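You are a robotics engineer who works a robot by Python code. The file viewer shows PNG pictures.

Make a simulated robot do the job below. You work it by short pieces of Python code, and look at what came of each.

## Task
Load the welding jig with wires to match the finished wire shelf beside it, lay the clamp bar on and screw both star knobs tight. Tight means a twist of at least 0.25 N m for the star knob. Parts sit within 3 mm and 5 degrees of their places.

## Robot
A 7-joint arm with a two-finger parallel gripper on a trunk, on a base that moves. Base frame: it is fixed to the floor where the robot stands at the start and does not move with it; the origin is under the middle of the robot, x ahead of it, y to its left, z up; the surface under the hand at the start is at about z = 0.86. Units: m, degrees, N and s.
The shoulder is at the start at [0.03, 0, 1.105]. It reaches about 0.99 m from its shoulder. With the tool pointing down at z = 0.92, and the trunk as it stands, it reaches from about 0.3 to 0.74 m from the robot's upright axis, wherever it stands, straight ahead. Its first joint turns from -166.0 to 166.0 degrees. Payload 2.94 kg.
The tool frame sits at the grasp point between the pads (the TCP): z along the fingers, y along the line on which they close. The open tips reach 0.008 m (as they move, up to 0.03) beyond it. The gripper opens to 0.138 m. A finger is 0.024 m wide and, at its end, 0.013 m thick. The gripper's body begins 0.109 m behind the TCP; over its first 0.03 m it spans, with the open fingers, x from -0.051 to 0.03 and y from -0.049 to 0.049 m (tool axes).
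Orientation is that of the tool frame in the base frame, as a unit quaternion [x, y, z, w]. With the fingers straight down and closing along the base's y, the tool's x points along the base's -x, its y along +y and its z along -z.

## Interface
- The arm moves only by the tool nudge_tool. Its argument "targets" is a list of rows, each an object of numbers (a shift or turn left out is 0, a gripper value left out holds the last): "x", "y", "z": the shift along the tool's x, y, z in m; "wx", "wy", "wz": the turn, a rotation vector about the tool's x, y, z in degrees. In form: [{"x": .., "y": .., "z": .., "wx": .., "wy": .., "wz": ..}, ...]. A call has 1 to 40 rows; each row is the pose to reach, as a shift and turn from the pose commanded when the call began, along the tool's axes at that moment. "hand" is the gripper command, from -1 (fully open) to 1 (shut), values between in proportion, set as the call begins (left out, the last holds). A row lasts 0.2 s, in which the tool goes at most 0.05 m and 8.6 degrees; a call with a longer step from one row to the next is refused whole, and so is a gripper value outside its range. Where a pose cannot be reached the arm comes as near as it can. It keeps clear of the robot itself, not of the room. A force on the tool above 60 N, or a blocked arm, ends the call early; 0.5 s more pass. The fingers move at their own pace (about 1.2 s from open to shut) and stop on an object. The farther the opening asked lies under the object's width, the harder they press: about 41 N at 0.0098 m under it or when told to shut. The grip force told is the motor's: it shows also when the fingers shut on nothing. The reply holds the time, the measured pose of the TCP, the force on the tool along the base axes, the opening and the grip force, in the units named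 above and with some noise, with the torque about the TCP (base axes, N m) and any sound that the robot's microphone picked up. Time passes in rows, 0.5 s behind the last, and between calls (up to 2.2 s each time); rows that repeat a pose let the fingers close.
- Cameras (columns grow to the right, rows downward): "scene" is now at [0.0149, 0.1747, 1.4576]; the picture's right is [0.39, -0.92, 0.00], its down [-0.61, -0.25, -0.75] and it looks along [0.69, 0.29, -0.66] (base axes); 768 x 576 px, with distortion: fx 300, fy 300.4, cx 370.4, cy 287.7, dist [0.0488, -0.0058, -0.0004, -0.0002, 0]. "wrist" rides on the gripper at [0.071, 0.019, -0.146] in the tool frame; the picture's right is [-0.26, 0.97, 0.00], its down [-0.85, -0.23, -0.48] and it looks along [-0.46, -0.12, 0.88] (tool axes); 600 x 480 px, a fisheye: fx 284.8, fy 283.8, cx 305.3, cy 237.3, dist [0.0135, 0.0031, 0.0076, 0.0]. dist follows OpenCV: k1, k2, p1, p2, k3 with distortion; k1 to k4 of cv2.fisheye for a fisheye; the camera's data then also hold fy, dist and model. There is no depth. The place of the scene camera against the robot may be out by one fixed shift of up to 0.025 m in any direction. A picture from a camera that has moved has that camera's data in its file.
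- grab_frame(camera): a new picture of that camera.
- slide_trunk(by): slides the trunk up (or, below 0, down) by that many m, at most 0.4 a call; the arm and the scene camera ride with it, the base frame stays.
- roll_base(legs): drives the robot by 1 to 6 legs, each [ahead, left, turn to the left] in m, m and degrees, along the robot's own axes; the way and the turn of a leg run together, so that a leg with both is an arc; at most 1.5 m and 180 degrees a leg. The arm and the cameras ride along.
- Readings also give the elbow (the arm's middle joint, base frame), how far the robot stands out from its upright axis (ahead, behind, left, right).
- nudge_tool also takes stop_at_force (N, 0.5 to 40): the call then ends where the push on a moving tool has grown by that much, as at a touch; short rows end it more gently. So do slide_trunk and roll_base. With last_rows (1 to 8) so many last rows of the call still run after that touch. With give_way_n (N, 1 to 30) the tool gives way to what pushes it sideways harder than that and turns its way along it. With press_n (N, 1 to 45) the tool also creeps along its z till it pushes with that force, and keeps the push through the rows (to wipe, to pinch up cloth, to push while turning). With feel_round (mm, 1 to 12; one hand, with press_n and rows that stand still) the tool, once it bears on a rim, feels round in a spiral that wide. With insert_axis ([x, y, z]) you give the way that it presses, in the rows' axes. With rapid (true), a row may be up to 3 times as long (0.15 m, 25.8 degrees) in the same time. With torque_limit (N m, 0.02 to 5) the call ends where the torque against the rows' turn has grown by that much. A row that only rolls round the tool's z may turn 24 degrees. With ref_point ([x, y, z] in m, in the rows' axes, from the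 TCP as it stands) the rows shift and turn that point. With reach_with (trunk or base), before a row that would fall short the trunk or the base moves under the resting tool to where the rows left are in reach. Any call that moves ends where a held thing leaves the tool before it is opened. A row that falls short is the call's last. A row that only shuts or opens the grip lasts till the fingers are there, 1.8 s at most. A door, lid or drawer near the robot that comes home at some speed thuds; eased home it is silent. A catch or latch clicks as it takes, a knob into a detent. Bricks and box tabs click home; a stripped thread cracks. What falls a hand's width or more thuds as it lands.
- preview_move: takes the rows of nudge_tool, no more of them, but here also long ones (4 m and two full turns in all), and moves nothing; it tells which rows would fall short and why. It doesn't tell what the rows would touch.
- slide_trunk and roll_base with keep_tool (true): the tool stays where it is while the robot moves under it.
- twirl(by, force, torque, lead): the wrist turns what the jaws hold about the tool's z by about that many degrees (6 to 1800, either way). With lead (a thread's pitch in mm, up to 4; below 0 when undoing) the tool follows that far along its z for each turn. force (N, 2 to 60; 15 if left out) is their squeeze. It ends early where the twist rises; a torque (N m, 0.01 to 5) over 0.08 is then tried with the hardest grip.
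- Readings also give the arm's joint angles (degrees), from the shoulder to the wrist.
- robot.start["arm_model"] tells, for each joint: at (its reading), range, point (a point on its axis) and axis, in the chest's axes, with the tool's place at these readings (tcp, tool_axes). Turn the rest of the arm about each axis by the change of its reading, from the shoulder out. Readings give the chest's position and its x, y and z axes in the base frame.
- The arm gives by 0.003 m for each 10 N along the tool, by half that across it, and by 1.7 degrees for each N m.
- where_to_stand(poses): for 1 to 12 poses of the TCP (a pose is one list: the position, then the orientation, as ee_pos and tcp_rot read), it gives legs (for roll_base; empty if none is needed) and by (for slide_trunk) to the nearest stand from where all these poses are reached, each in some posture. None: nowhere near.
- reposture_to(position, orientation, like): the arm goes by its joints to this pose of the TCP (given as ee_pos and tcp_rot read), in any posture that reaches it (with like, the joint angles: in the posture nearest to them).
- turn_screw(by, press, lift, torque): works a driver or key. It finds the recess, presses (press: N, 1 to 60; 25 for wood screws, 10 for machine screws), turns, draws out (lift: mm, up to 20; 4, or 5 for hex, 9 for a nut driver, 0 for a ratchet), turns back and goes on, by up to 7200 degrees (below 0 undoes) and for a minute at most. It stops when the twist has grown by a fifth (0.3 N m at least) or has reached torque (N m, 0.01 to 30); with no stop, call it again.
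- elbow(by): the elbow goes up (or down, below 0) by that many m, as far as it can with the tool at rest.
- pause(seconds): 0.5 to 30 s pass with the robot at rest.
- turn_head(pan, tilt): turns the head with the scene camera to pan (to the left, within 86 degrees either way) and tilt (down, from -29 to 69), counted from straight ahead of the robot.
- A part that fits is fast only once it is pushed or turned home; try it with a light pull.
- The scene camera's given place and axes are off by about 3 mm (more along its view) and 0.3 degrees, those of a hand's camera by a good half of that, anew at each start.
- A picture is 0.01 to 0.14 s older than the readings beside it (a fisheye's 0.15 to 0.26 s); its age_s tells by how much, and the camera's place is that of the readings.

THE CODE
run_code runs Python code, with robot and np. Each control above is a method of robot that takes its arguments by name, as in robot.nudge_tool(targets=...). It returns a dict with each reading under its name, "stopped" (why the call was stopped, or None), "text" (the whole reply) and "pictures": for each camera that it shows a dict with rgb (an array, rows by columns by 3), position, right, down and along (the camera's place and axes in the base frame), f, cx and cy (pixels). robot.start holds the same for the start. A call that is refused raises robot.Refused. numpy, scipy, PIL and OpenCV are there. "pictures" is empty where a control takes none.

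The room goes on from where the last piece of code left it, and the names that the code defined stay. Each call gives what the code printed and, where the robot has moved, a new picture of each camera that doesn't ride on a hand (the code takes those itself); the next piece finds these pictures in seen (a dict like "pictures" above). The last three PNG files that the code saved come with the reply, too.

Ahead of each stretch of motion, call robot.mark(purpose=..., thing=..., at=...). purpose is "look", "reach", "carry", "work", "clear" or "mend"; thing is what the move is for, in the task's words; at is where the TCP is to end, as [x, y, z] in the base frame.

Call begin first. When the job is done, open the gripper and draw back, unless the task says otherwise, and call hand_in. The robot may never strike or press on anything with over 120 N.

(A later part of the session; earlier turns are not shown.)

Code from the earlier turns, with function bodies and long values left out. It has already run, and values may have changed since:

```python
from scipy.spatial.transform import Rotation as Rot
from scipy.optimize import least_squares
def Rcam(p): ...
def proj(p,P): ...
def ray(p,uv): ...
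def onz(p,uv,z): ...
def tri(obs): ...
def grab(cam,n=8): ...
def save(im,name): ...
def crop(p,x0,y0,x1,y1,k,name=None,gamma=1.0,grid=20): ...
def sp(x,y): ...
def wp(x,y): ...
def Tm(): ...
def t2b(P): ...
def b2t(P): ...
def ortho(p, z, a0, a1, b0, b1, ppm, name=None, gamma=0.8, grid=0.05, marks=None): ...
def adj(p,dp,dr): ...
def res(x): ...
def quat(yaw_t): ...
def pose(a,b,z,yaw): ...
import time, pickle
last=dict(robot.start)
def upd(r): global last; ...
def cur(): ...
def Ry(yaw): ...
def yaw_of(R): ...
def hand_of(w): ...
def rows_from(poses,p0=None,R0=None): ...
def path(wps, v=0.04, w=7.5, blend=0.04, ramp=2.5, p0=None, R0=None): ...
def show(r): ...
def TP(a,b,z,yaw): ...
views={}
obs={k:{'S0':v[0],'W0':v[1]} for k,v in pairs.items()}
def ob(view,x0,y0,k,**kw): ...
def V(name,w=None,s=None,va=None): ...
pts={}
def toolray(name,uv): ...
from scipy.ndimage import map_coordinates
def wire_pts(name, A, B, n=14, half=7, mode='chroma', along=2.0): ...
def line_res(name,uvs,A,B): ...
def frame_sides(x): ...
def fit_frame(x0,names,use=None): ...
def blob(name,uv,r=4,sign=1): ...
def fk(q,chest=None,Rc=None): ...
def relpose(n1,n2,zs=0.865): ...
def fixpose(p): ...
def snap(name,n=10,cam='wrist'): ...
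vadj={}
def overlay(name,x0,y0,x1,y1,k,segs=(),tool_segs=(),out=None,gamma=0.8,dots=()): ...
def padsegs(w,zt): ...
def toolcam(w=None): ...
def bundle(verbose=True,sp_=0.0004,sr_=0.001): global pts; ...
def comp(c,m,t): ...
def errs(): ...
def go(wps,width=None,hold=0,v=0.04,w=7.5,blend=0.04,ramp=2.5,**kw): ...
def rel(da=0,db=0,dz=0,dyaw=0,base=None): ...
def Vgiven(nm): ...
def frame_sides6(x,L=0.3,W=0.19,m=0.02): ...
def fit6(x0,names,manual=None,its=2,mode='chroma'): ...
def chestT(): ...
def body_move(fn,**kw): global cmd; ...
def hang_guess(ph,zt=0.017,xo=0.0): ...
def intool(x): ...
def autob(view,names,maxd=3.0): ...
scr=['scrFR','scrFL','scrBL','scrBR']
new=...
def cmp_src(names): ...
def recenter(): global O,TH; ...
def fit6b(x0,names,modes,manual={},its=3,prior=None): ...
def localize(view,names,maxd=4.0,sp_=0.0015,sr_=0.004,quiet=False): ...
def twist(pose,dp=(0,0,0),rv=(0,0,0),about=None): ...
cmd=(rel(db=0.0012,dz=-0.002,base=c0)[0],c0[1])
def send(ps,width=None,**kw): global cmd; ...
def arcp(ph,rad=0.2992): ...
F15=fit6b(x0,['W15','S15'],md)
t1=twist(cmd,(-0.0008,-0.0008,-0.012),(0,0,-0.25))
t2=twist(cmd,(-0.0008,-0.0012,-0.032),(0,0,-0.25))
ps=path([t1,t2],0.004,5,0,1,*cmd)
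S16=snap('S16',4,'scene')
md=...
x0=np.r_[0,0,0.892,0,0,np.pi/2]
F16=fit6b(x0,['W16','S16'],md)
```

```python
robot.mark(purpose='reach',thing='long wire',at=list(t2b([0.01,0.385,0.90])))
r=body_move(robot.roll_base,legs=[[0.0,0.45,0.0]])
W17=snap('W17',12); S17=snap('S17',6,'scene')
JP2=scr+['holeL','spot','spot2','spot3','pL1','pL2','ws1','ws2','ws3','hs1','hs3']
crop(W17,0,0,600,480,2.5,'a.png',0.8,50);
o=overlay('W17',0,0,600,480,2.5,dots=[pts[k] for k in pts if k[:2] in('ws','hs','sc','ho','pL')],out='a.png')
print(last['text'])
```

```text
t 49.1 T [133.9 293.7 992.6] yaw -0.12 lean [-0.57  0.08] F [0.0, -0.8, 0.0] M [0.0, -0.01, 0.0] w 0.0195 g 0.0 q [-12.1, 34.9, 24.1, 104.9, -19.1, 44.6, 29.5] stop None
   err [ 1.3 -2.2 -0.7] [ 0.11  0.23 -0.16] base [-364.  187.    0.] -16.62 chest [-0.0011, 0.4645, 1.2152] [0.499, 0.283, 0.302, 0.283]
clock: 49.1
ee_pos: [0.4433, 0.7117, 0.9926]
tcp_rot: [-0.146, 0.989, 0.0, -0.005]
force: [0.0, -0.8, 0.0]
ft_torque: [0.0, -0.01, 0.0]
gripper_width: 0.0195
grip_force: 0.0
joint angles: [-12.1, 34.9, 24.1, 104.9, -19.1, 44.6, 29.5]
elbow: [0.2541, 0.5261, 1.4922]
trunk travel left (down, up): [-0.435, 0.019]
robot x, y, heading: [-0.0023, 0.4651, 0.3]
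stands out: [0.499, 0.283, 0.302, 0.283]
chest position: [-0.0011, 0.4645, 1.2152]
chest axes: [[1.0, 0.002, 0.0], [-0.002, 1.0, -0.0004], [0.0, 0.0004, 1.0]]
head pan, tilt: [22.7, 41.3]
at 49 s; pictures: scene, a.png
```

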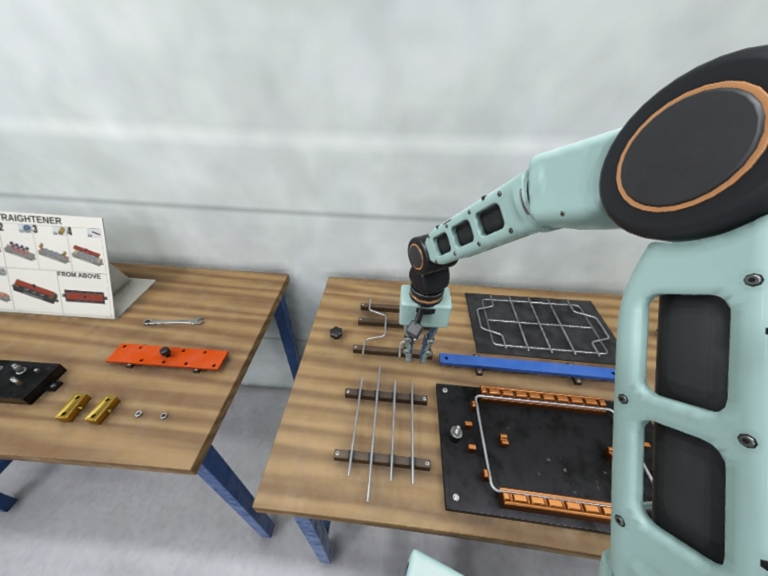

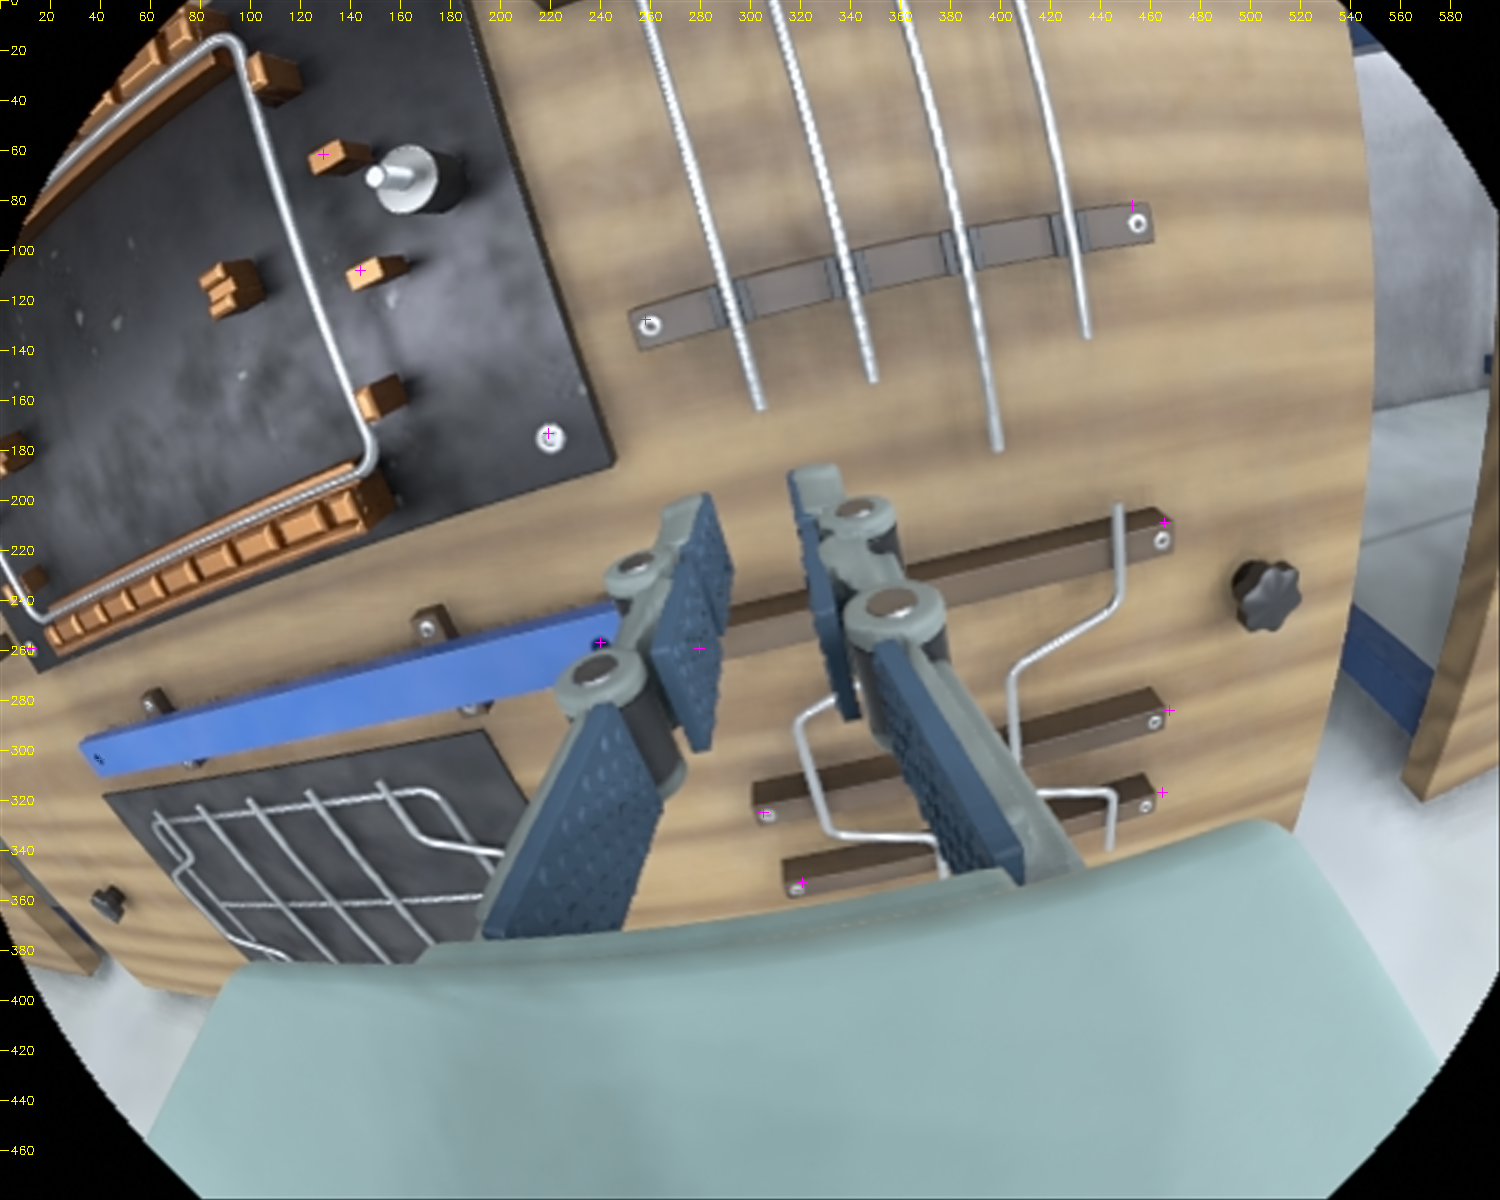

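```python
def blob(name,uv,r=4,sign=1,ch=None):
    im=views[name]['rgb']; im=(im.mean(-1) if ch is None else im[...,ch])*sign; u=np.array(uv,float)
    for i in range(6):
        g=np.arange(-r,r+0.01,0.25); X,Y=np.meshgrid(g,g); m=X**2+Y**2<=r*r
        v=map_coordinates(im,[u[1]+Y,u[0]+X],order=1,mode='nearest'); ring=m&(X**2+Y**2>(r-1)**2)
        bg=np.percentile(v[ring],60); w=np.clip((v-bg)/(v[m].max()-bg),0.2,0.55)-0.2; w*=m
        u=u+np.array([(w*X).sum(),(w*Y).sum()])/w.sum()
    return tuple(u)
def autob(view,names,maxd=3.0):
    p=V(view); im=p['rgb']
    for k in names:
        u=proj(p,pts[k]); d=np.linalg.norm(pts[k]-p['position']); s_=p['f']/d
        if not(6<u[0]<im.shape[1]-6 and 6<u[1]<im.shape[0]-6): continue
        rad={'scr':0.0085,'hol':0.0075,'spo':0.006}.get(k[:3],0.0115 if k[0]=='p' else 0.017 if k in('wR','wL') else 0.0062)
        try: b=blob(view,u,max(2.5,rad*s_),-1 if k[:3]=='hol' else 1,2 if k[:2] in ('ws','hs','fs','ho','bs') else None)
        except Exception as e: continue
        e=np.array(b)-u
        if np.linalg.norm(e)<maxd: obs.setdefault(k,{})[view]=b
        else: print('skip',view,k,e.round(1))
rest=list(new)
for k in rest: obs[k]={'W11':blob('W11',np.array(new[k][0])/2.5,3,1,2)}; pts[k]=onz(V('W11'),obs[k]['W11'],0.880)
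for k,u in dict(ws3=(650,325),ws4=(1137,223),hs2=(1162,540),hs3=(768,815),hs4=(1155,721),hs5=(797,889),hs6=(1145,805)).items(): obs[k]['W17']=blob('W17',np.array(u)/2.5,5,1,2)
for v in ('W12','W14','S0','S10'): autob(v,rest,1.6)
autob('W17',['scrBL','holeR'],3.5)
ob('W17',0,0,2.5,tipL=(375,176),wL=(408,179))
autob('S17',['scrFL','scrBL','holeL','spot','spot2','ws1','ws2','ws3','ws4','hs2','hs4','hs6'],2.5)
for k in ('ledFR','tipR','wR','pR1','cFR'): obs[k].pop('W15',None)
obs['tipR']['W15']=(541/2.5,609/2.5); obs['tipR']['W16']=(200+31/4,1070/4); obs['pR1']['W15']=(200+217/4,736/4); obs['pR1']['W16']=(200+201/4,793/4)
for k in obs: obs[k].pop('W13',None)
for v in views:
    if v[0]=='W': views[v]['loose']=2.5
views['W1']['loose']=4; views['S17']['loose']=3
t0=time.time(); bundle(scr+['wR','wL','tipR','tipL','pL1','pL2','pR1','pR2','holeL','holeR','cFR']+rest); print(time.time()-t0)
ortho(V('W11'),0.884,-0.15,0.43,0.22,0.56,2400,'a.png',grid=0.02);
```

```text
skip S0 hs5 [ 1.2 -3.7]
skip S10 hs6 [-4.1  0.1]
cost 90.2 w [-0.85  0.91  1.25 -3.34 -2.76 -1.75] sd [0.52 0.32 1.13 1.07 1.43 1.45] s [-9.2  7.6  4.9  1.1  2.   3.8] tips [[-0.1, -0.0], [0.0, -0.4], [0.1, 0.1]]
S0 n 37 rms 0.19 [-0.25 -0.08  0.02  0.21  0.28 -0.29] [('VRf', [-0.1, 1.0])]
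S10 n 20 rms 0.17 [ 0.14  0.03 -0.01 -0.19 -0.15  0.43] []
S11 n 7 rms 0.07 [ 0.05 -0.    0.01 -0.01 -0.19 -0.15] []
S17 n 12 rms 0.16 [ 0.34  0.48 -0.27  0.47  0.43 -1.16] []
W0 n 38 rms 0.20 [ 0.38  0.33 -0.04 -0.4  -1.56  1.27] []
W1 n 30 rms 0.18 [ 0.83  0.41 -0.84 -0.24  2.18  1.69] [('tipR', [-0.3, -0.9])]
W10 n 7 rms 0.14 [-0.3  -0.44 -0.36 -2.25  0.48  1.37] []
W11 n 26 rms 0.20 [ 0.2   0.16  0.72  1.45 -1.3  -8.63] []
W12 n 24 rms 0.13 [-0.04  0.32 -0.15  0.03 -0.84  2.06] []
W14 n 24 rms 0.13 [ 0.21  0.1   0.51  0.84 -0.69  2.01] []
W15 n 11 rms 0.16 [-0.04 -0.9   0.78  1.7   1.02 -2.54] []
W16 n 9 rms 0.13 [ 0.31  1.03 -0.01  0.53  0.79  1.43] []
W17 n 11 rms 0.14 [-0.84 -0.64 -0.25  0.78 -0.99  1.97] []
W2_1 n 3 rms 0.10 [-0.24  0.41  0.42  0.32  0.55  0.14] []
W3 n 2 rms 0.10 [ 0.66  0.38 -0.96  1.11  1.75 -1.12] []
W4 n 2 rms 0.07 [-0.24 -0.11 -1.04  0.19  2.49 -0.88] []
W6 n 3 rms 0.14 [-0.21 -0.51  0.36 -0.49 -0.03 -2.06] []
W9 n 6 rms 0.12 [-0.18 -0.33  0.23 -1.54 -0.02  0.75] []
scrFR [-109.7 -214.3  875.3] [0.5 0.5 1.3]
scrFL [-108.9  215.8  875.3] [0.8 0.7 1.4]
scrBL [110.8 215.2 875.3] [0.9 0.7 1.4]
scrBR [ 109.8 -214.9  875.2] [0.7 0.6 1.4]
wR [   0.2 -204.5  899.9] [0.7 0.6 1.5]
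wL [  1.1 205.9 899.8] [0.8 0.6 1.4]
tipR [  -0.2 -204.5  921.6] [0.6 0.5 1.4]
tipL [  1.1 205.2 921.6] [0.8 0.7 1.4]
pL1 [-22.9 175.5 894.9] [0.8 0.6 1.4]
pL2 [ 25.1 175.3 894.9] [0.8 0.7 1.4]
pR1 [ -23.7 -174.7  894.9] [0.6 0.5 1.4]
pR2 [  24.  -174.7  895. ] [0.7 0.6 1.4]
holeL [200.9 204.9 884.4] [1.  0.8 1.4]
holeR [ 200.1 -205.1  884.4] [0.7 0.6 1.4]
cFR [-128.3 -233.4  872.2] [0.6 0.5 1.4]
ws1 [-58.9 267.6 880. ] [0.9 0.7 1.4]
ws2 [-58.7 453.5 879.9] [1.1 1.  1.4]
ws3 [ 80.7 267.  879.9] [0.9 0.7 1.4]
ws4 [ 81.2 453.1 880. ] [1.1 1.  1.4]
hs1 [214.9 246.6 881.3] [1.1 0.9 1.6]
hs2 [215.8 452.4 881.3] [1.2 1.2 1.6]
hs3 [320.5 246.6 881.3] [1.3 0.9 1.6]
hs4 [320.8 452.2 881.2] [1.4 1.3 1.6]
hs5 [384.6 246.6 881.3] [1.4 0.9 1.6]
hs6 [385.8 452.3 881.3] [1.6 1.4 1.6]
12.360844373703003
at 49 s; pictures: a.png
```

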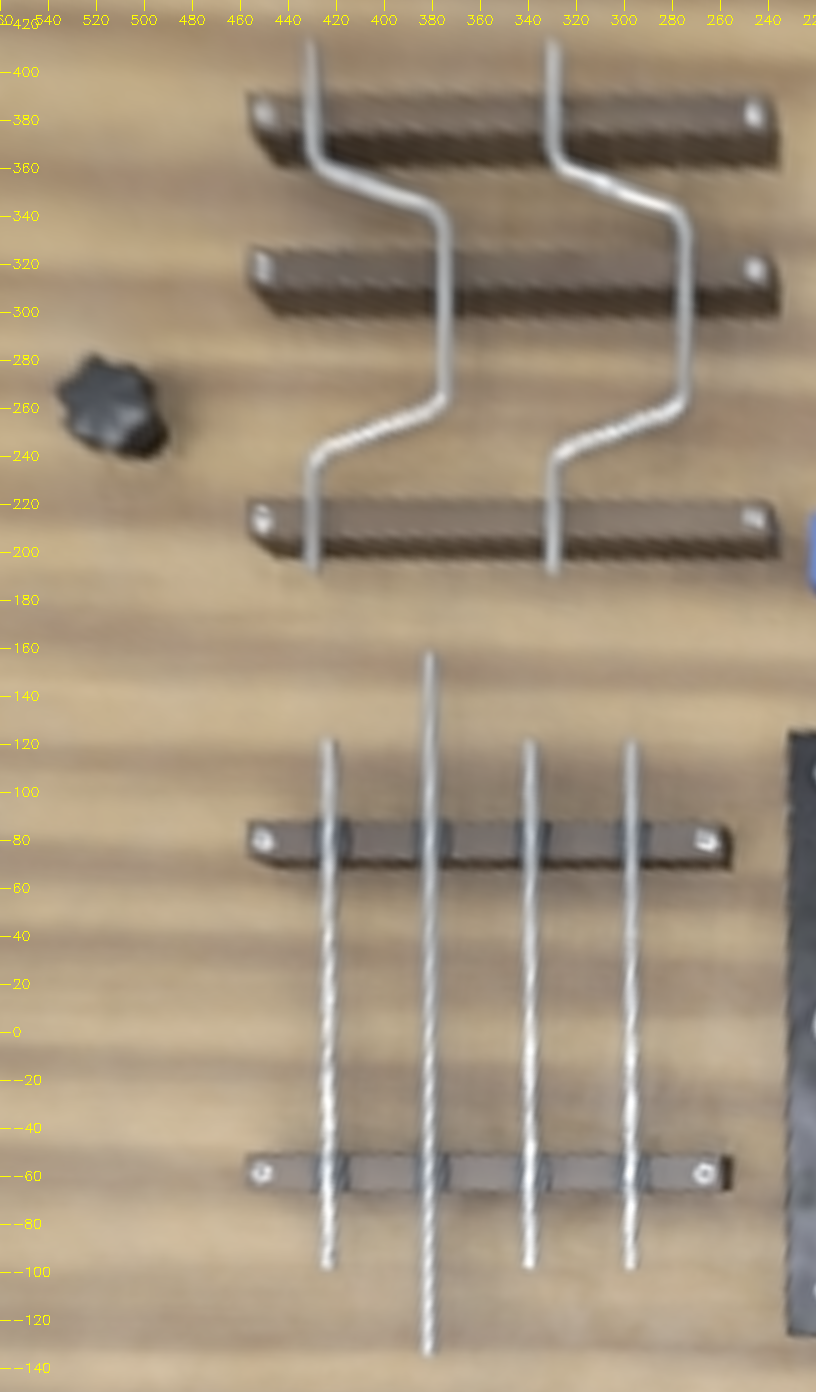

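```python
recenter()
def fit_line(A,B,names,modes=None,n=16,t0=0.05,t1=0.95,zprior=None,quiet=False):
    # A,B in bench axes; returns the refined line at the same stations along it
    A=np.array(A,float);B=np.array(B,float); d=(B-A)/np.linalg.norm(B-A); e1=np.cross([0,0,1],d); e1/=np.linalg.norm(e1); e2=np.array([0,0,1.0])
    x=np.zeros(4); L=lambda x:(t2b(A+x[0]*e1+x[1]*e2),t2b(B+x[2]*e1+x[3]*e2))
    for it in range(2):
        a,b=L(x); M={}
        for v in names:
            s_=V(v)['f']/np.linalg.norm((a+b)/2-V(v)['position'])
            m=wire_pts(v,a+(b-a)*t0,a+(b-a)*t1,n=n,half=max(4,round(0.0062*s_)),mode=(modes or {}).get(v,'chroma'))
            if len(m)>2: M[v]=np.array([q[0] for q in m])
        f=lambda x:np.concatenate([line_res(v,m,*L(x))*(0.6 if v[0]=='S' else 1) for v,m in M.items()]+[x[[1,3]]/(zprior or 0.02)*0.3])
        x=least_squares(f,x,loss='cauchy',f_scale=0.3,x_scale=0.001).x
    a,b=L(x)
    if not quiet: print('line',(b2t(a)*1000).round(1),(b2t(b)*1000).round(1),{v:(len(m),round(float(np.median(np.abs(line_res(v,m,a,b)))),2)) for v,m in M.items()})
    return b2t(a),b2t(b)
def find_end(view,E,d,mode='chroma',span=0.012):
    # E: guess of the end (bench axes), d: outward direction; returns the end's place
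    p=V(view); im=p['rgb']; ch=(im[...,2]-im[...,0]) if mode=='chroma' else im[...,2]
    ss=np.linspace(-span,span,97); d=np.array(d,float)/np.linalg.norm(d); e1=np.cross([0,0,1],d)
    pr=0
    for o in (-0.001,0,0.001):
        uv=proj(p,t2b(np.array(E)+ss[:,None]*d+o*e1)); pr=pr+map_coordinates(ch,[uv[:,1],uv[:,0]],order=1,mode='nearest')/3
    if uv.min()<1 or uv[:,0].max()>im.shape[1]-2: return None
    hi,lo=np.median(pr[10:34]),np.median(pr[-30:]); q=np.clip((pr-lo)/(hi-lo),0,1)
    i=np.where(q>0.5)[0].max(); s=ss[i]+(q[i]-0.5)/(q[i]-q[min(i+1,96)]+1e-9)*(ss[1]-ss[0])
    return np.array(E)+s*d
WIRES={}
for nm,b,h in (('c1',0.297,0.11),('c2',0.339,0.11),('long',0.381,0.1465),('c3',0.423,0.11)):
    A,B=fit_line([0.011-h,b,0.884],[0.011+h,b,0.884],['W11','W12','W14','W17','S17'])
    en=[[find_end(v,E,dd) for v in ('W11','W12','W14','W17','S17')] for E,dd in ((A,A-B),(B,B-A))]
    print(nm,[[None if q is None else round(q[0]*1000,1) for q in e] for e in en]); WIRES[nm]=(A,B)
ortho(V('W17'),0.884,0.05,0.17,0.27,0.45,7000,'a.png',grid=0.01);
```

```text
TH 16.78905702342177 [0.40111206 0.39233776 0.        ]
line [-99.  297.  883.2] [121.  296.8 884. ] {'W11': (15, 0.07), 'W12': (15, 0.03), 'W14': (15, 0.03), 'W17': (10, 0.02), 'S17': (15, 0.07)}
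c1 [[np.float64(-100.0), np.float64(-100.0), np.float64(-99.6), None, np.float64(-99.3)], [np.float64(120.8), np.float64(120.5), np.float64(120.4), np.float64(120.7), np.float64(120.9)]]
line [-99.  339.1 882.8] [121.  338.8 884.1] {'W11': (15, 0.07), 'W12': (15, 0.05), 'W14': (15, 0.03), 'W17': (9, 0.05), 'S17': (16, 0.03)}
c2 [[np.float64(-100.0), np.float64(-100.0), np.float64(-100.0), None, np.float64(-98.9)], [np.float64(120.3), np.float64(120.4), np.float64(120.1), np.float64(120.6), np.float64(121.0)]]
line [-135.5  381.3  882.8] [157.5 380.9 883.7] {'W11': (16, 0.06), 'W12': (16, 0.04), 'W14': (16, 0.04), 'W17': (9, 0.08), 'S17': (16, 0.05)}
long [[np.float64(-136.4), np.float64(-136.3), np.float64(-136.6), None, np.float64(-136.5)], [np.float64(157.3), np.float64(156.8), np.float64(157.1), np.float64(157.6), np.float64(157.1)]]
line [-99.  423.3 882.6] [121.  423.1 883.4] {'W11': (15, 0.06), 'W12': (15, 0.02), 'W14': (15, 0.03), 'W17': (8, 0.17), 'S17': (16, 0.09)}
c3 [[np.float64(-100.4), np.float64(-100.3), np.float64(-100.1), None, np.float64(-98.9)], [np.float64(121.0), np.float64(120.3), np.float64(120.4), np.float64(120.7), np.float64(121.1)]]
at 49 s; pictures: a.png
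```

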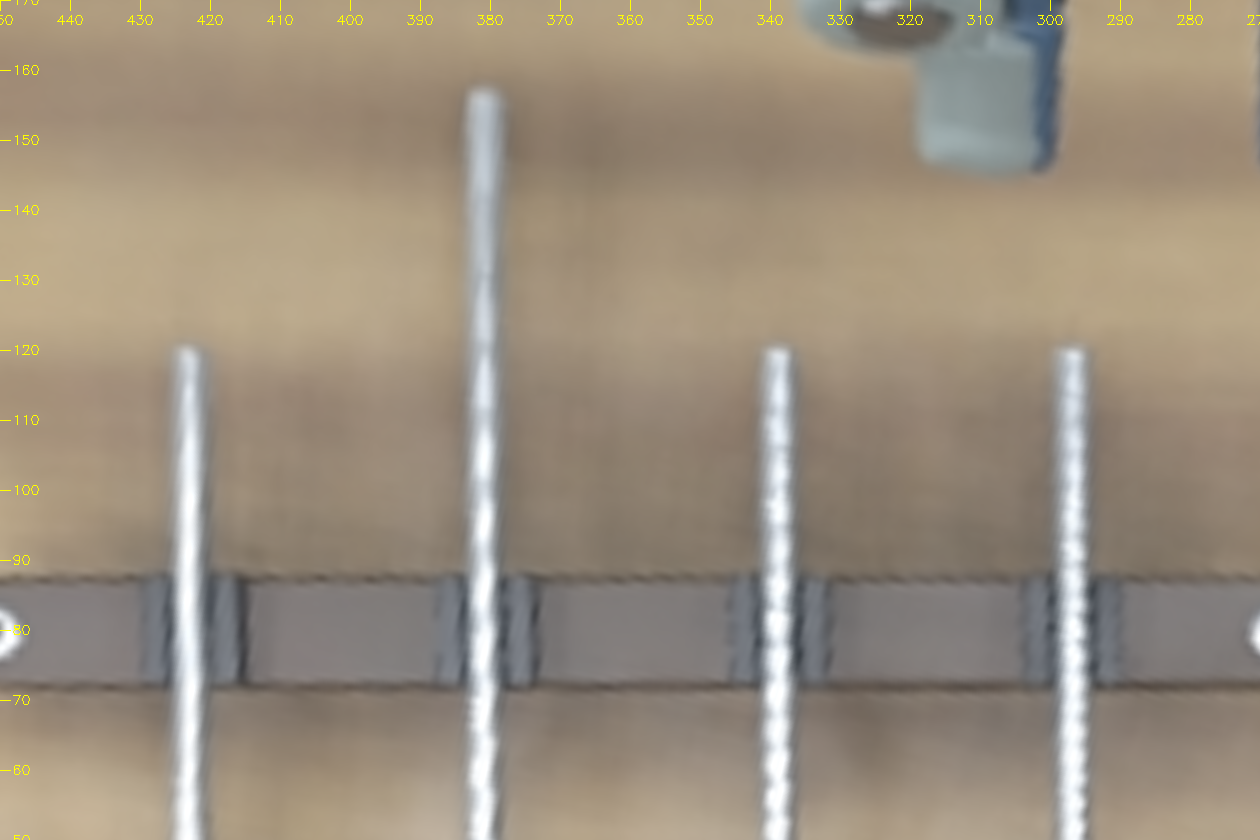

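```python
def true_tool(view):
    p=V(view); tc=toolcam(); Rt=Rcam(p).T@Rcam(tc); return (p['position']-Rt@tc['position'],Rot.from_matrix(Rt))
def pp(pose,tag=''):
    z=pose[1].as_matrix()[:,2]@Tm(); print(tag,(b2t(pose[0])*1000).round(1),'yaw %.2f'%yaw_of(pose[1]),'lean',np.degrees(z[:2]).round(2))
def sync(view,k=1.0):
    global cmd
    t=true_tool(view); pp(cmd,'cmd '); pp(t,'true')
    cmd=(cmd[0]+k*(t[0]-cmd[0]),Rot.from_rotvec(k*(t[1]*cmd[1].inv()).as_rotvec())*cmd[1])
def visible(view,names):
    # leave out points behind the fingers or the gripper's body
    p=V(view); out=[]
    for k in names:
        u=proj(p,pts[k]); 
        if p['model']=='fisheye':
            if u[1]>325 or np.hypot(u[0]-305,u[1]-237)>322: continue
            if u[1]>178 and 245-max(0,u[1]-220)*0.45<u[0]<362+max(0,u[1]-220)*0.55: continue
        out.append(k)
    return out
sync('W17')
robot.mark(purpose='reach',thing='long wire',at=list(t2b([0.0103,0.3811,0.901])))
r=go([TP(0.0103,0.3811,0.945,-0.08),TP(0.0103,0.3811,0.901,-0.08)],width=0.02,hold=3,v=0.03,blend=0.025,ramp=2)
W18=snap('W18',10)
ALL=scr+['holeL','holeR','spot','spot2','spot3','fs1','fs3','s4']+rest
localize('W18',visible('W18',ALL),4); pp(true_tool('W18'),'true')
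overlay('W18',0,0,600,400,2.5,[(t2b(a),t2b(b)) for a,b in WIRES.values()],padsegs(last['gripper_width'],0.028),'a.png',dots=[pts[k] for k in visible('W18',ALL)]);
```

```text
cmd  [131.4 295.7 993.3] yaw 0.17 lean [-0.34 -0.02]
true [131.9 293.4 992.4] yaw 0.12 lean [-0.5   0.11]
t 51.6 T [  9.7 381.2 899. ] yaw 0.12 lean [-0.13 -0.1 ] F [-0.2, 0.6, 0.3] M [0.01, 0.0, 0.01] w 0.0195 g 0.1 q [-33.4, 37.6, 16.4, 121.9, -25.3, 23.9, 53.1] stop None
   | mean force: [-0.21, 0.03, 0.02]
   | joints allow a turn about the tool's z of: [200.0, -260.0]
   cmd [ 10.3 381.1 901. ] -0.08 err [-0.6  0.1 -2. ] [-0.1   0.13  0.2 ]
W18 ['scrFL', 'ws1', 'ws2', 'ws3', 'ws4'] rms 0.10 adj [-0.2  0.3  1. ] [0.6 1.9 0.4]
true [  9.2 381.6 899.9] yaw 0.14 lean [-0.24 -0.06]
at 52 s; pictures: scene, a.png
```

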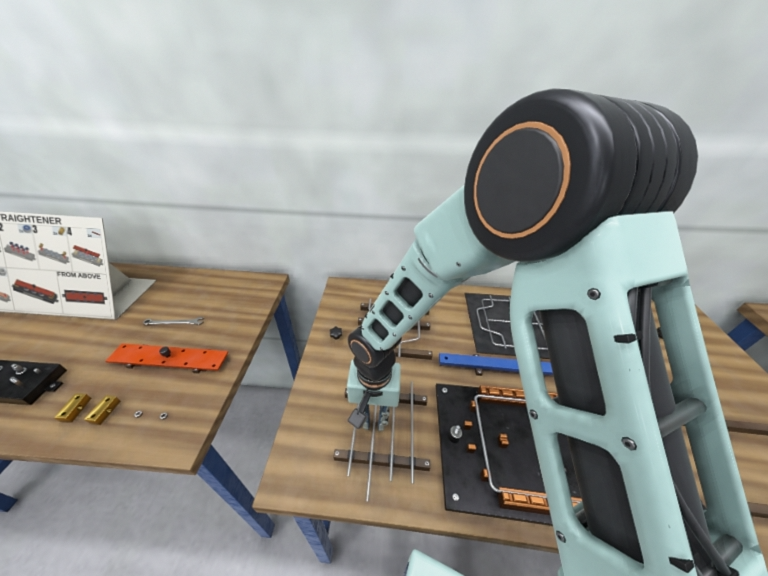

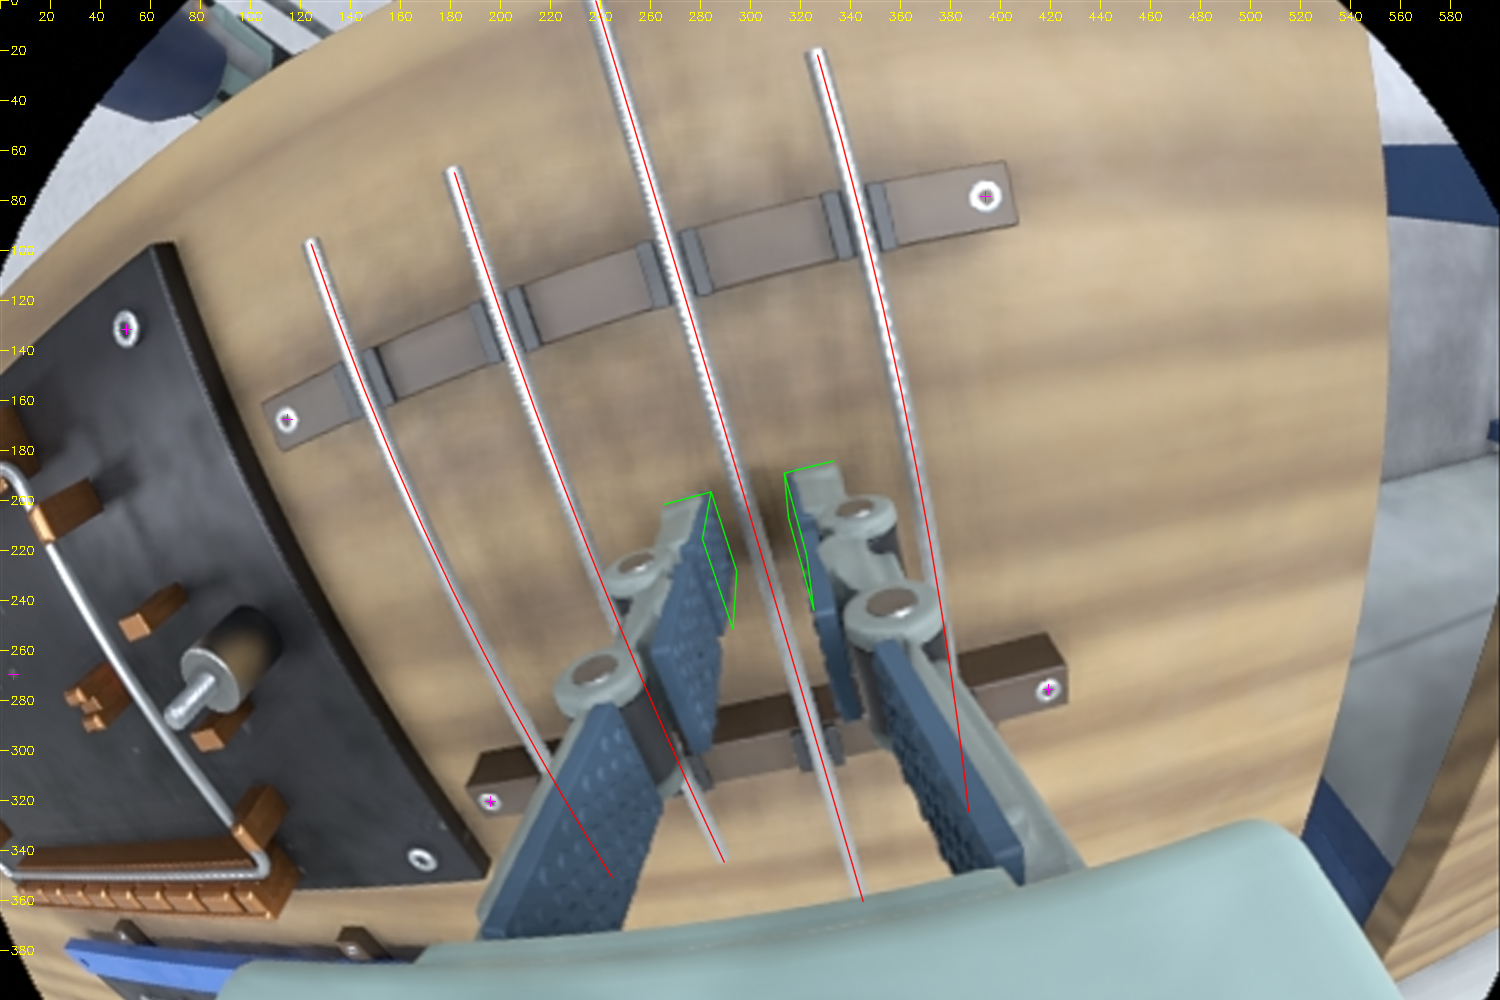

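```python
print(last['clock'],last['gripper_width']); pp(cmd,'cmd')
r=send([rel(db=-0.0003,dyaw=-0.15)]*4,hand=1.0)
W19=snap('W19',10); localize('W19',visible('W19',ALL),3); tt=true_tool('W19'); pp(tt,'true')
def to_tool(pose,P): return pose[1].inv().apply(t2b(P)-pose[0])
def from_tool(pose,Q): return b2t(pose[0]+pose[1].apply(Q))
held=np.array([to_tool(tt,[-0.1362,0.3813,0.8832]),to_tool(tt,[0.1568,0.3809,0.8832])]); print((held*1000).round(1))
held[:,1]=0.0
def pose_for(held,A,B):
    # tool pose that lays the held wire's ends (tool axes) along A-B (bench axes), fingers down
    A=t2b(A);B=t2b(B); u=(B-A)/np.linalg.norm(B-A); h=(held[1]-held[0])/np.linalg.norm(held[1]-held[0])
    R=Rot.align_vectors([u,[0,0,-1]],[h,[0,0,1]],weights=[1e4,1])[0]
    return ((A+B)/2-R.apply(held.mean(0)),R)
tgt=pose_for(held,[0,-0.1465,0.8925],[0,0.1465,0.8925]); pp(tgt,'target')
robot.mark(purpose='carry',thing='long wire',at=list(tgt[0]))
up=rel(dz=0.07); over=(tgt[0]+[0,0,0.065],tgt[1]); hov=(tgt[0]+[0,0,0.016],tgt[1])
ps=path([up,over,hov],0.035,7.5,0.03,2,*cmd); print(len(ps),robot.preview_move(targets=rows_from(ps,*cmd))['text'])
r=send(ps+[ps[-1]]*3)
W20=snap('W20',10); S20=snap('S20',4,'scene'); localize('W20',visible('W20',ALL),4); tt=true_tool('W20'); pp(tt,'true')
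E=from_tool(tt,held); print((E*1000).round(1))
overlay('W20',0,0,600,400,2.5,[(t2b(E[0]),t2b(E[1]))],(),'a.png',dots=[pts[k] for k in visible('W20',ALL)]);
```

```text
51.6 0.0195
cmd [ 10.3 381.1 901. ] yaw -0.08 lean [0. 0.]
t 52.5 T [ 10.4 382.  901. ] yaw -0.24 lean [-0.15 -0.21] F [0.5, -1.3, -0.1] M [-0.01, -0.06, 0.14] w 0.0049 g 38.6 q [-33.3, 37.5, 16.4, 121.8, -25.1, 24.1, 53.2] stop None
   | mean force: [0.2, -1.07, 0.37]
   | joints allow a turn about the tool's z of: [200.0, -260.0]
   cmd [ 10.3 380.8 901. ] -0.23 err [ 0.1  1.2 -0. ] [-0.21  0.15 -0.01]
W19 ['scrFL', 'spot2', 'ws1', 'ws2', 'ws3', 'ws4'] rms 0.13 adj [ 0.1 -0.9 -0. ] [ 1.1  0.7 -0.2]
true [ 10.3 381.2 900.9] yaw -0.25 lean [-0.19 -0.14]
[[ 146.5   -0.5   18.2]
 [-146.5    0.4   17.2]]
target [ -0.    0.  910.2] yaw 90.00 lean [ 0.   -0.19]
18 every row is in reach
t 56.8 T [ -0.3  -1.6 926.8] yaw 89.72 lean [-0.07 -0.48] F [0.2, 0.3, 0.5] M [-0.01, 0.03, 0.0] w 0.0049 g 38.8 q [42.8, 36.4, 36.8, 127.0, -45.5, 30.5, -77.0] stop None
   | mean force: [0.17, -0.25, -0.39]
   | joints allow a turn about the tool's z of: [350.0, -110.0]
   cmd [ -0.    0.  926.2] 90.0 err [-0.3 -1.7  0.6] [-0.29  0.07 -0.28]
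W20 ['spot', 'spot3'] rms 0.06 adj [-0.3  0.9 -0.6] [1.1 0.4 1.1]
true [ -0.8  -0.5 926.3] yaw 89.79 lean [-0.1  -0.42]
[[  -1.3 -147.1  909.2]
 [  -0.2  145.9  908.1]]
at 57 s; pictures: scene, a.png
```

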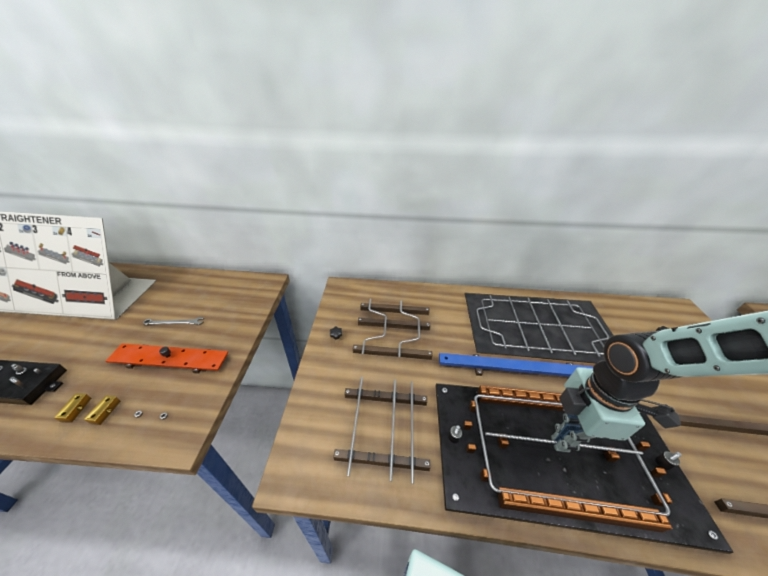

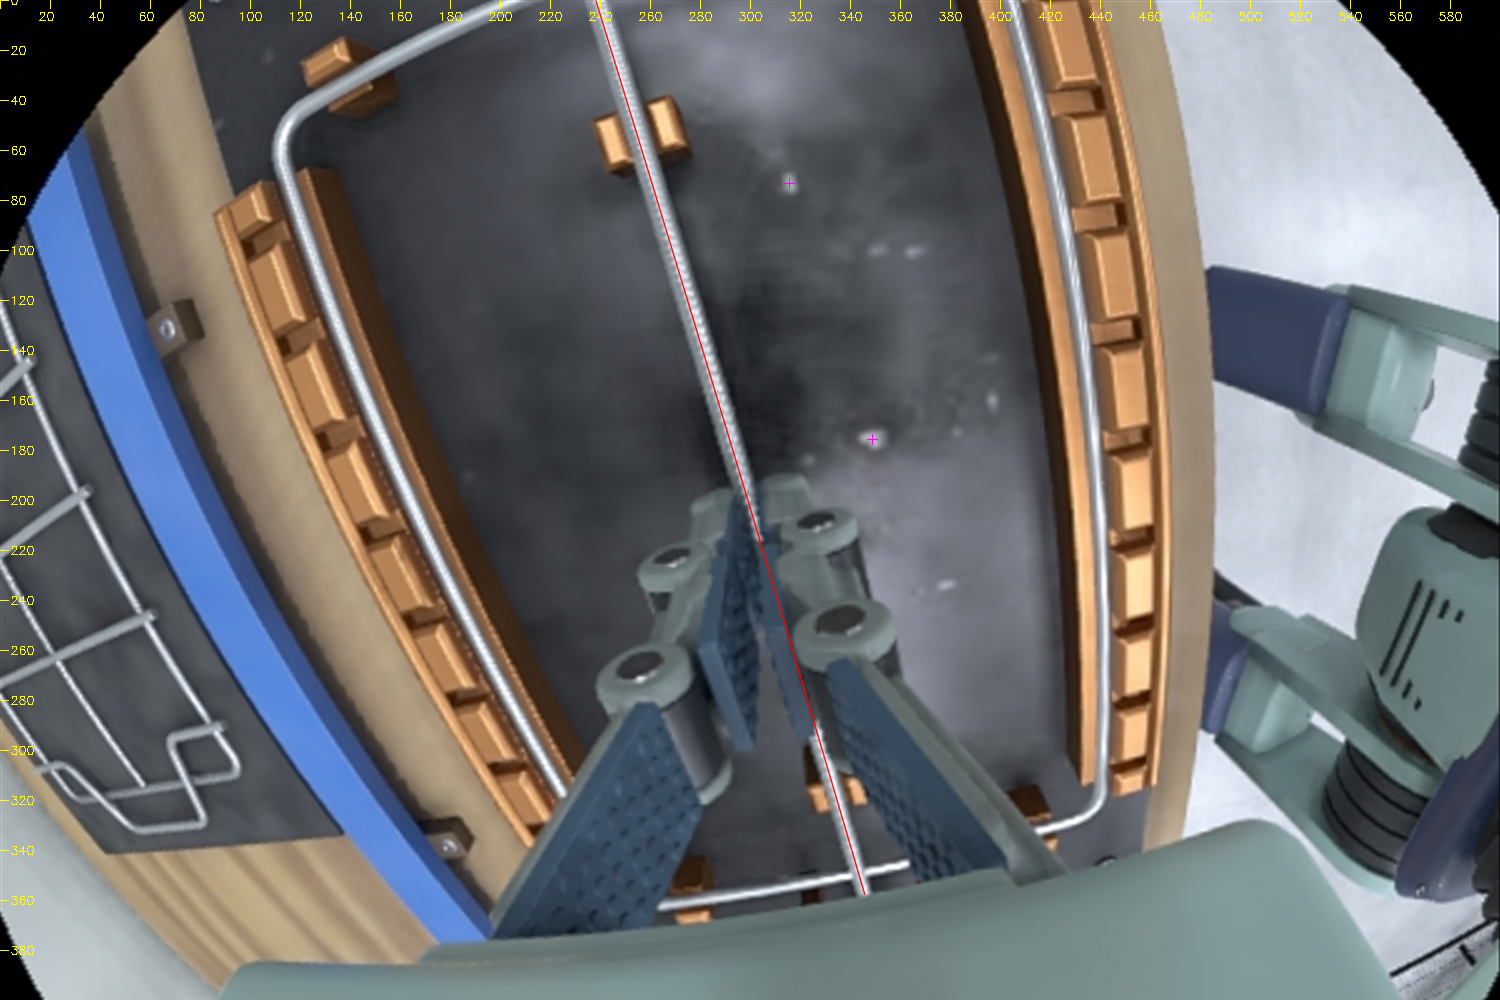

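```python
ZF=0.8926
FL=dict(front=([-0.095,-0.125,ZF],[-0.095,0.125,ZF]),back=([0.095,-0.125,ZF],[0.095,0.125,ZF]),right=([-0.078,-0.15,ZF],[0.078,-0.15,ZF]),left=([-0.078,0.15,ZF],[0.078,0.15,ZF]))
def vis_px(u):
    if u[1]>365 or u[1]<4 or u[0]<4 or u[0]>595 or np.hypot(u[0]-305,u[1]-237)>325: return False
    if u[1]>320 and u[0]>430: return False
    if u[1]>180 and 250-max(0,u[1]-220)*0.42<u[0]<360+max(0,u[1]-220)*0.55 and not(u[1]>315 and 275<u[0]<355): return False
    return True
def loc2(view,names=None,lines=FL,maxd=4,sp_=0.0012,sr_=0.003):
    names=visible(view,ALL) if names is None else names
    vadj[view]=np.zeros(6); import io,contextlib
    for md_ in (maxd,1.5):
        for k in names: obs.setdefault(k,{}).pop(view,None)
        with contextlib.redirect_stdout(io.StringIO()): autob(view,names,md_)
        ks=[k for k in names if view in obs[k]]
        P=np.array([pts[k] for k in ks]).reshape(-1,3); U=np.array([obs[k][view] for k in ks]).reshape(-1,2)
        M={}
        for k,(A,B) in lines.items():
            A,B=t2b(A),t2b(B); s_=V(view)['f']/np.linalg.norm((A+B)/2-V(view)['position'])
            m=wire_pts(view,A,B,n=24,half=max(4,round(0.0055*s_)),mode='chroma' if k in('front','back') else 'gray',along=1.5)
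            m=[q[0] for q in m if views[view]['model']!='fisheye' or vis_px(q[0])]
            if len(m)>2: M[k]=(np.array(m),A,B)
        def lr(p,m,A,B):
            nrm=np.cross(A-p['position'],B-p['position']); return ray(p,m)@nrm/np.linalg.norm(nrm)*p['f']
        def f(x):
            p=V(view,va=x); r=[x[:3]/sp_,x[3:]/sr_]
            if len(ks): r.append((proj(p,P)-U).ravel()/0.3)
            r+=[lr(p,*m)/(0.5*np.sqrt(len(m[0])/2)) for m in M.values()]
            return np.concatenate(r)
        vadj[view]=least_squares(f,vadj[view],x_scale=0.001,loss='soft_l1',f_scale=1.0).x
    p=V(view)
    print(view,ks,'rms %.2f'%(np.sqrt(((proj(p,P)-U)**2).mean()) if ks else 0),{k:(len(m[0]),round(float(np.median(lr(p,*m))),2)) for k,m in M.items()},'adj',(vadj[view][:3]@Tm()*1000).round(1),(vadj[view][3:]@Tm()*1000).round(1))
obs['barsupR']['W20']=blob('W20',(167/2.5,329/2.5),5,1,2)
loc2('W20'); tt=true_tool('W20'); pp(tt,'true'); E=from_tool(tt,held); print((E*1000).round(1))
loc2('S20',['scrFL','scrBL','scrFR','spot','spot2','ws1','ws2','ws3','ws4','holeL'])
A,B=fit_line(E[0],E[1],['W20','S20'],{'W20':'gray','S20':'gray'},n=24,zprior=0.002)
print('ends in the scene view',find_end('S20',A,A-B,'gray',0.008),find_end('S20',B,B-A,'gray',0.008))
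overlay('S20',440,385,700,530,6,[(t2b(E[0]),t2b(E[1]))],(),'a.png');
```

```text
W20 ['spot', 'spot3'] rms 0.46 {'front': (15, -0.63), 'back': (18, -0.42), 'right': (8, 0.35), 'left': (10, -0.12)} adj [-0.3  1.4 -1.5] [-0.7 -0.8 -1.1]
true [ -0.4  -0.4 925.2] yaw 89.66 lean [-0.03 -0.52]
[[  -1.3 -147.   908.4]
 [   0.5  146.   906.7]]
S20 ['scrFL', 'scrBL', 'scrFR', 'spot', 'spot2', 'ws1', 'ws2', 'ws3', 'ws4', 'holeL'] rms 0.25 {'front': (4, -0.13), 'back': (3, 0.31), 'right': (15, 0.34), 'left': (20, 0.17)} adj [0.4 0.5 0. ] [-0.2  0.3 -0.6]
line [  -2.  -147.   910.3] [  0.3 146.  908.1] {'W20': (19, 0.1), 'S20': (20, 0.05)}
ends in the scene view [-0.00195988 -0.14823202  0.91033233] [  276.44411137 36797.23891178  -282.32846829]
at 57 s; pictures: a.png
```

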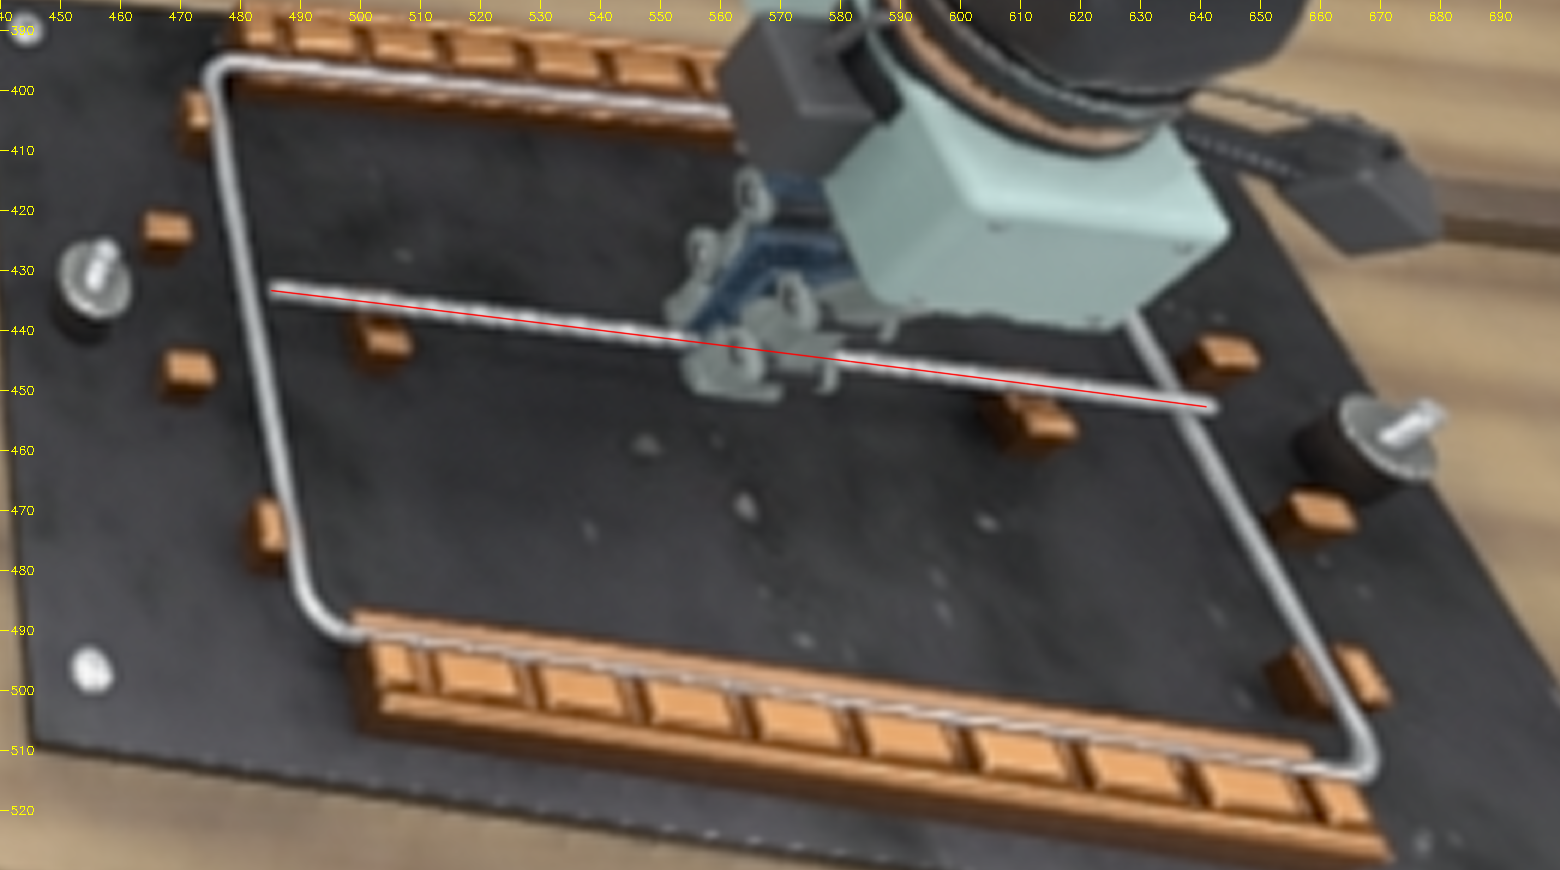

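```python
t1=twist(cmd,(0.0006,0.0007,-0.007),(0.3,0,0.38)); t2=twist(cmd,(0.0006,0.0007,-0.019),(0.3,0,0.38))
r=send(path([t1,t2],0.004,5,0,1,*cmd),stop_at_force=3.0)
W21=snap('W21',10); S21=snap('S21',4,'scene'); loc2('W21'); tt=true_tool('W21'); pp(tt,'true'); E=from_tool(tt,held); print((E*1000).round(1))
vadj['S21']=vadj['S20']
A,B=fit_line(E[0],E[1],['W21','S21'],{'W21':'gray','S21':'gray'},n=24,zprior=0.002)
overlay('S21',440,385,700,530,6,[(t2b([0,-0.1465,ZF]),t2b([0,0.1465,ZF]))],(),'a.png');
crop(W21,180,0,420,380,4,'b.png',0.8);
```

```text
t 58.7 T [  0.2   0.2 909.9] yaw 90.20 lean [-0.25 -0.05] F [0.8, -0.2, 0.6] M [-0.08, -0.04, -0.05] w 0.0049 g 39.0 q [40.8, 38.5, 34.5, 126.5, -47.5, 28.8, -75.6] stop stopped in row 6: the force on the tool changed by as much as was asked; the commanded pose now lies on the row's line, as far along as the tool got
   | joints allow a turn about the tool's z of: [350.0, -110.0]
   | stopped in row 6: the force on the tool changed by as much as was asked; the commanded pose now lies on the row's line, as far along as the tool got
   cmd [  0.6   0.7 909.9] 90.38 err [-0.4 -0.5 -0. ] [-0.16  0.25 -0.18]
W21 ['spot3'] rms 0.27 {'front': (10, -0.37), 'back': (18, -0.01), 'right': (6, -0.21)} adj [0.3 1.1 0.2] [-1.7 -3.  -5.7]
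true [  1.3   1.  910.1] yaw 89.88 lean [-0.08 -0.14]
[[   1.  -145.5  892.3]
 [   1.6  147.5  892.5]]
line [   0.4 -145.5  893. ] [  1.6 147.5 891.9] {'W21': (17, 0.11), 'S21': (16, 0.08)}
at 59 s; pictures: scene, a.png, b.png
```

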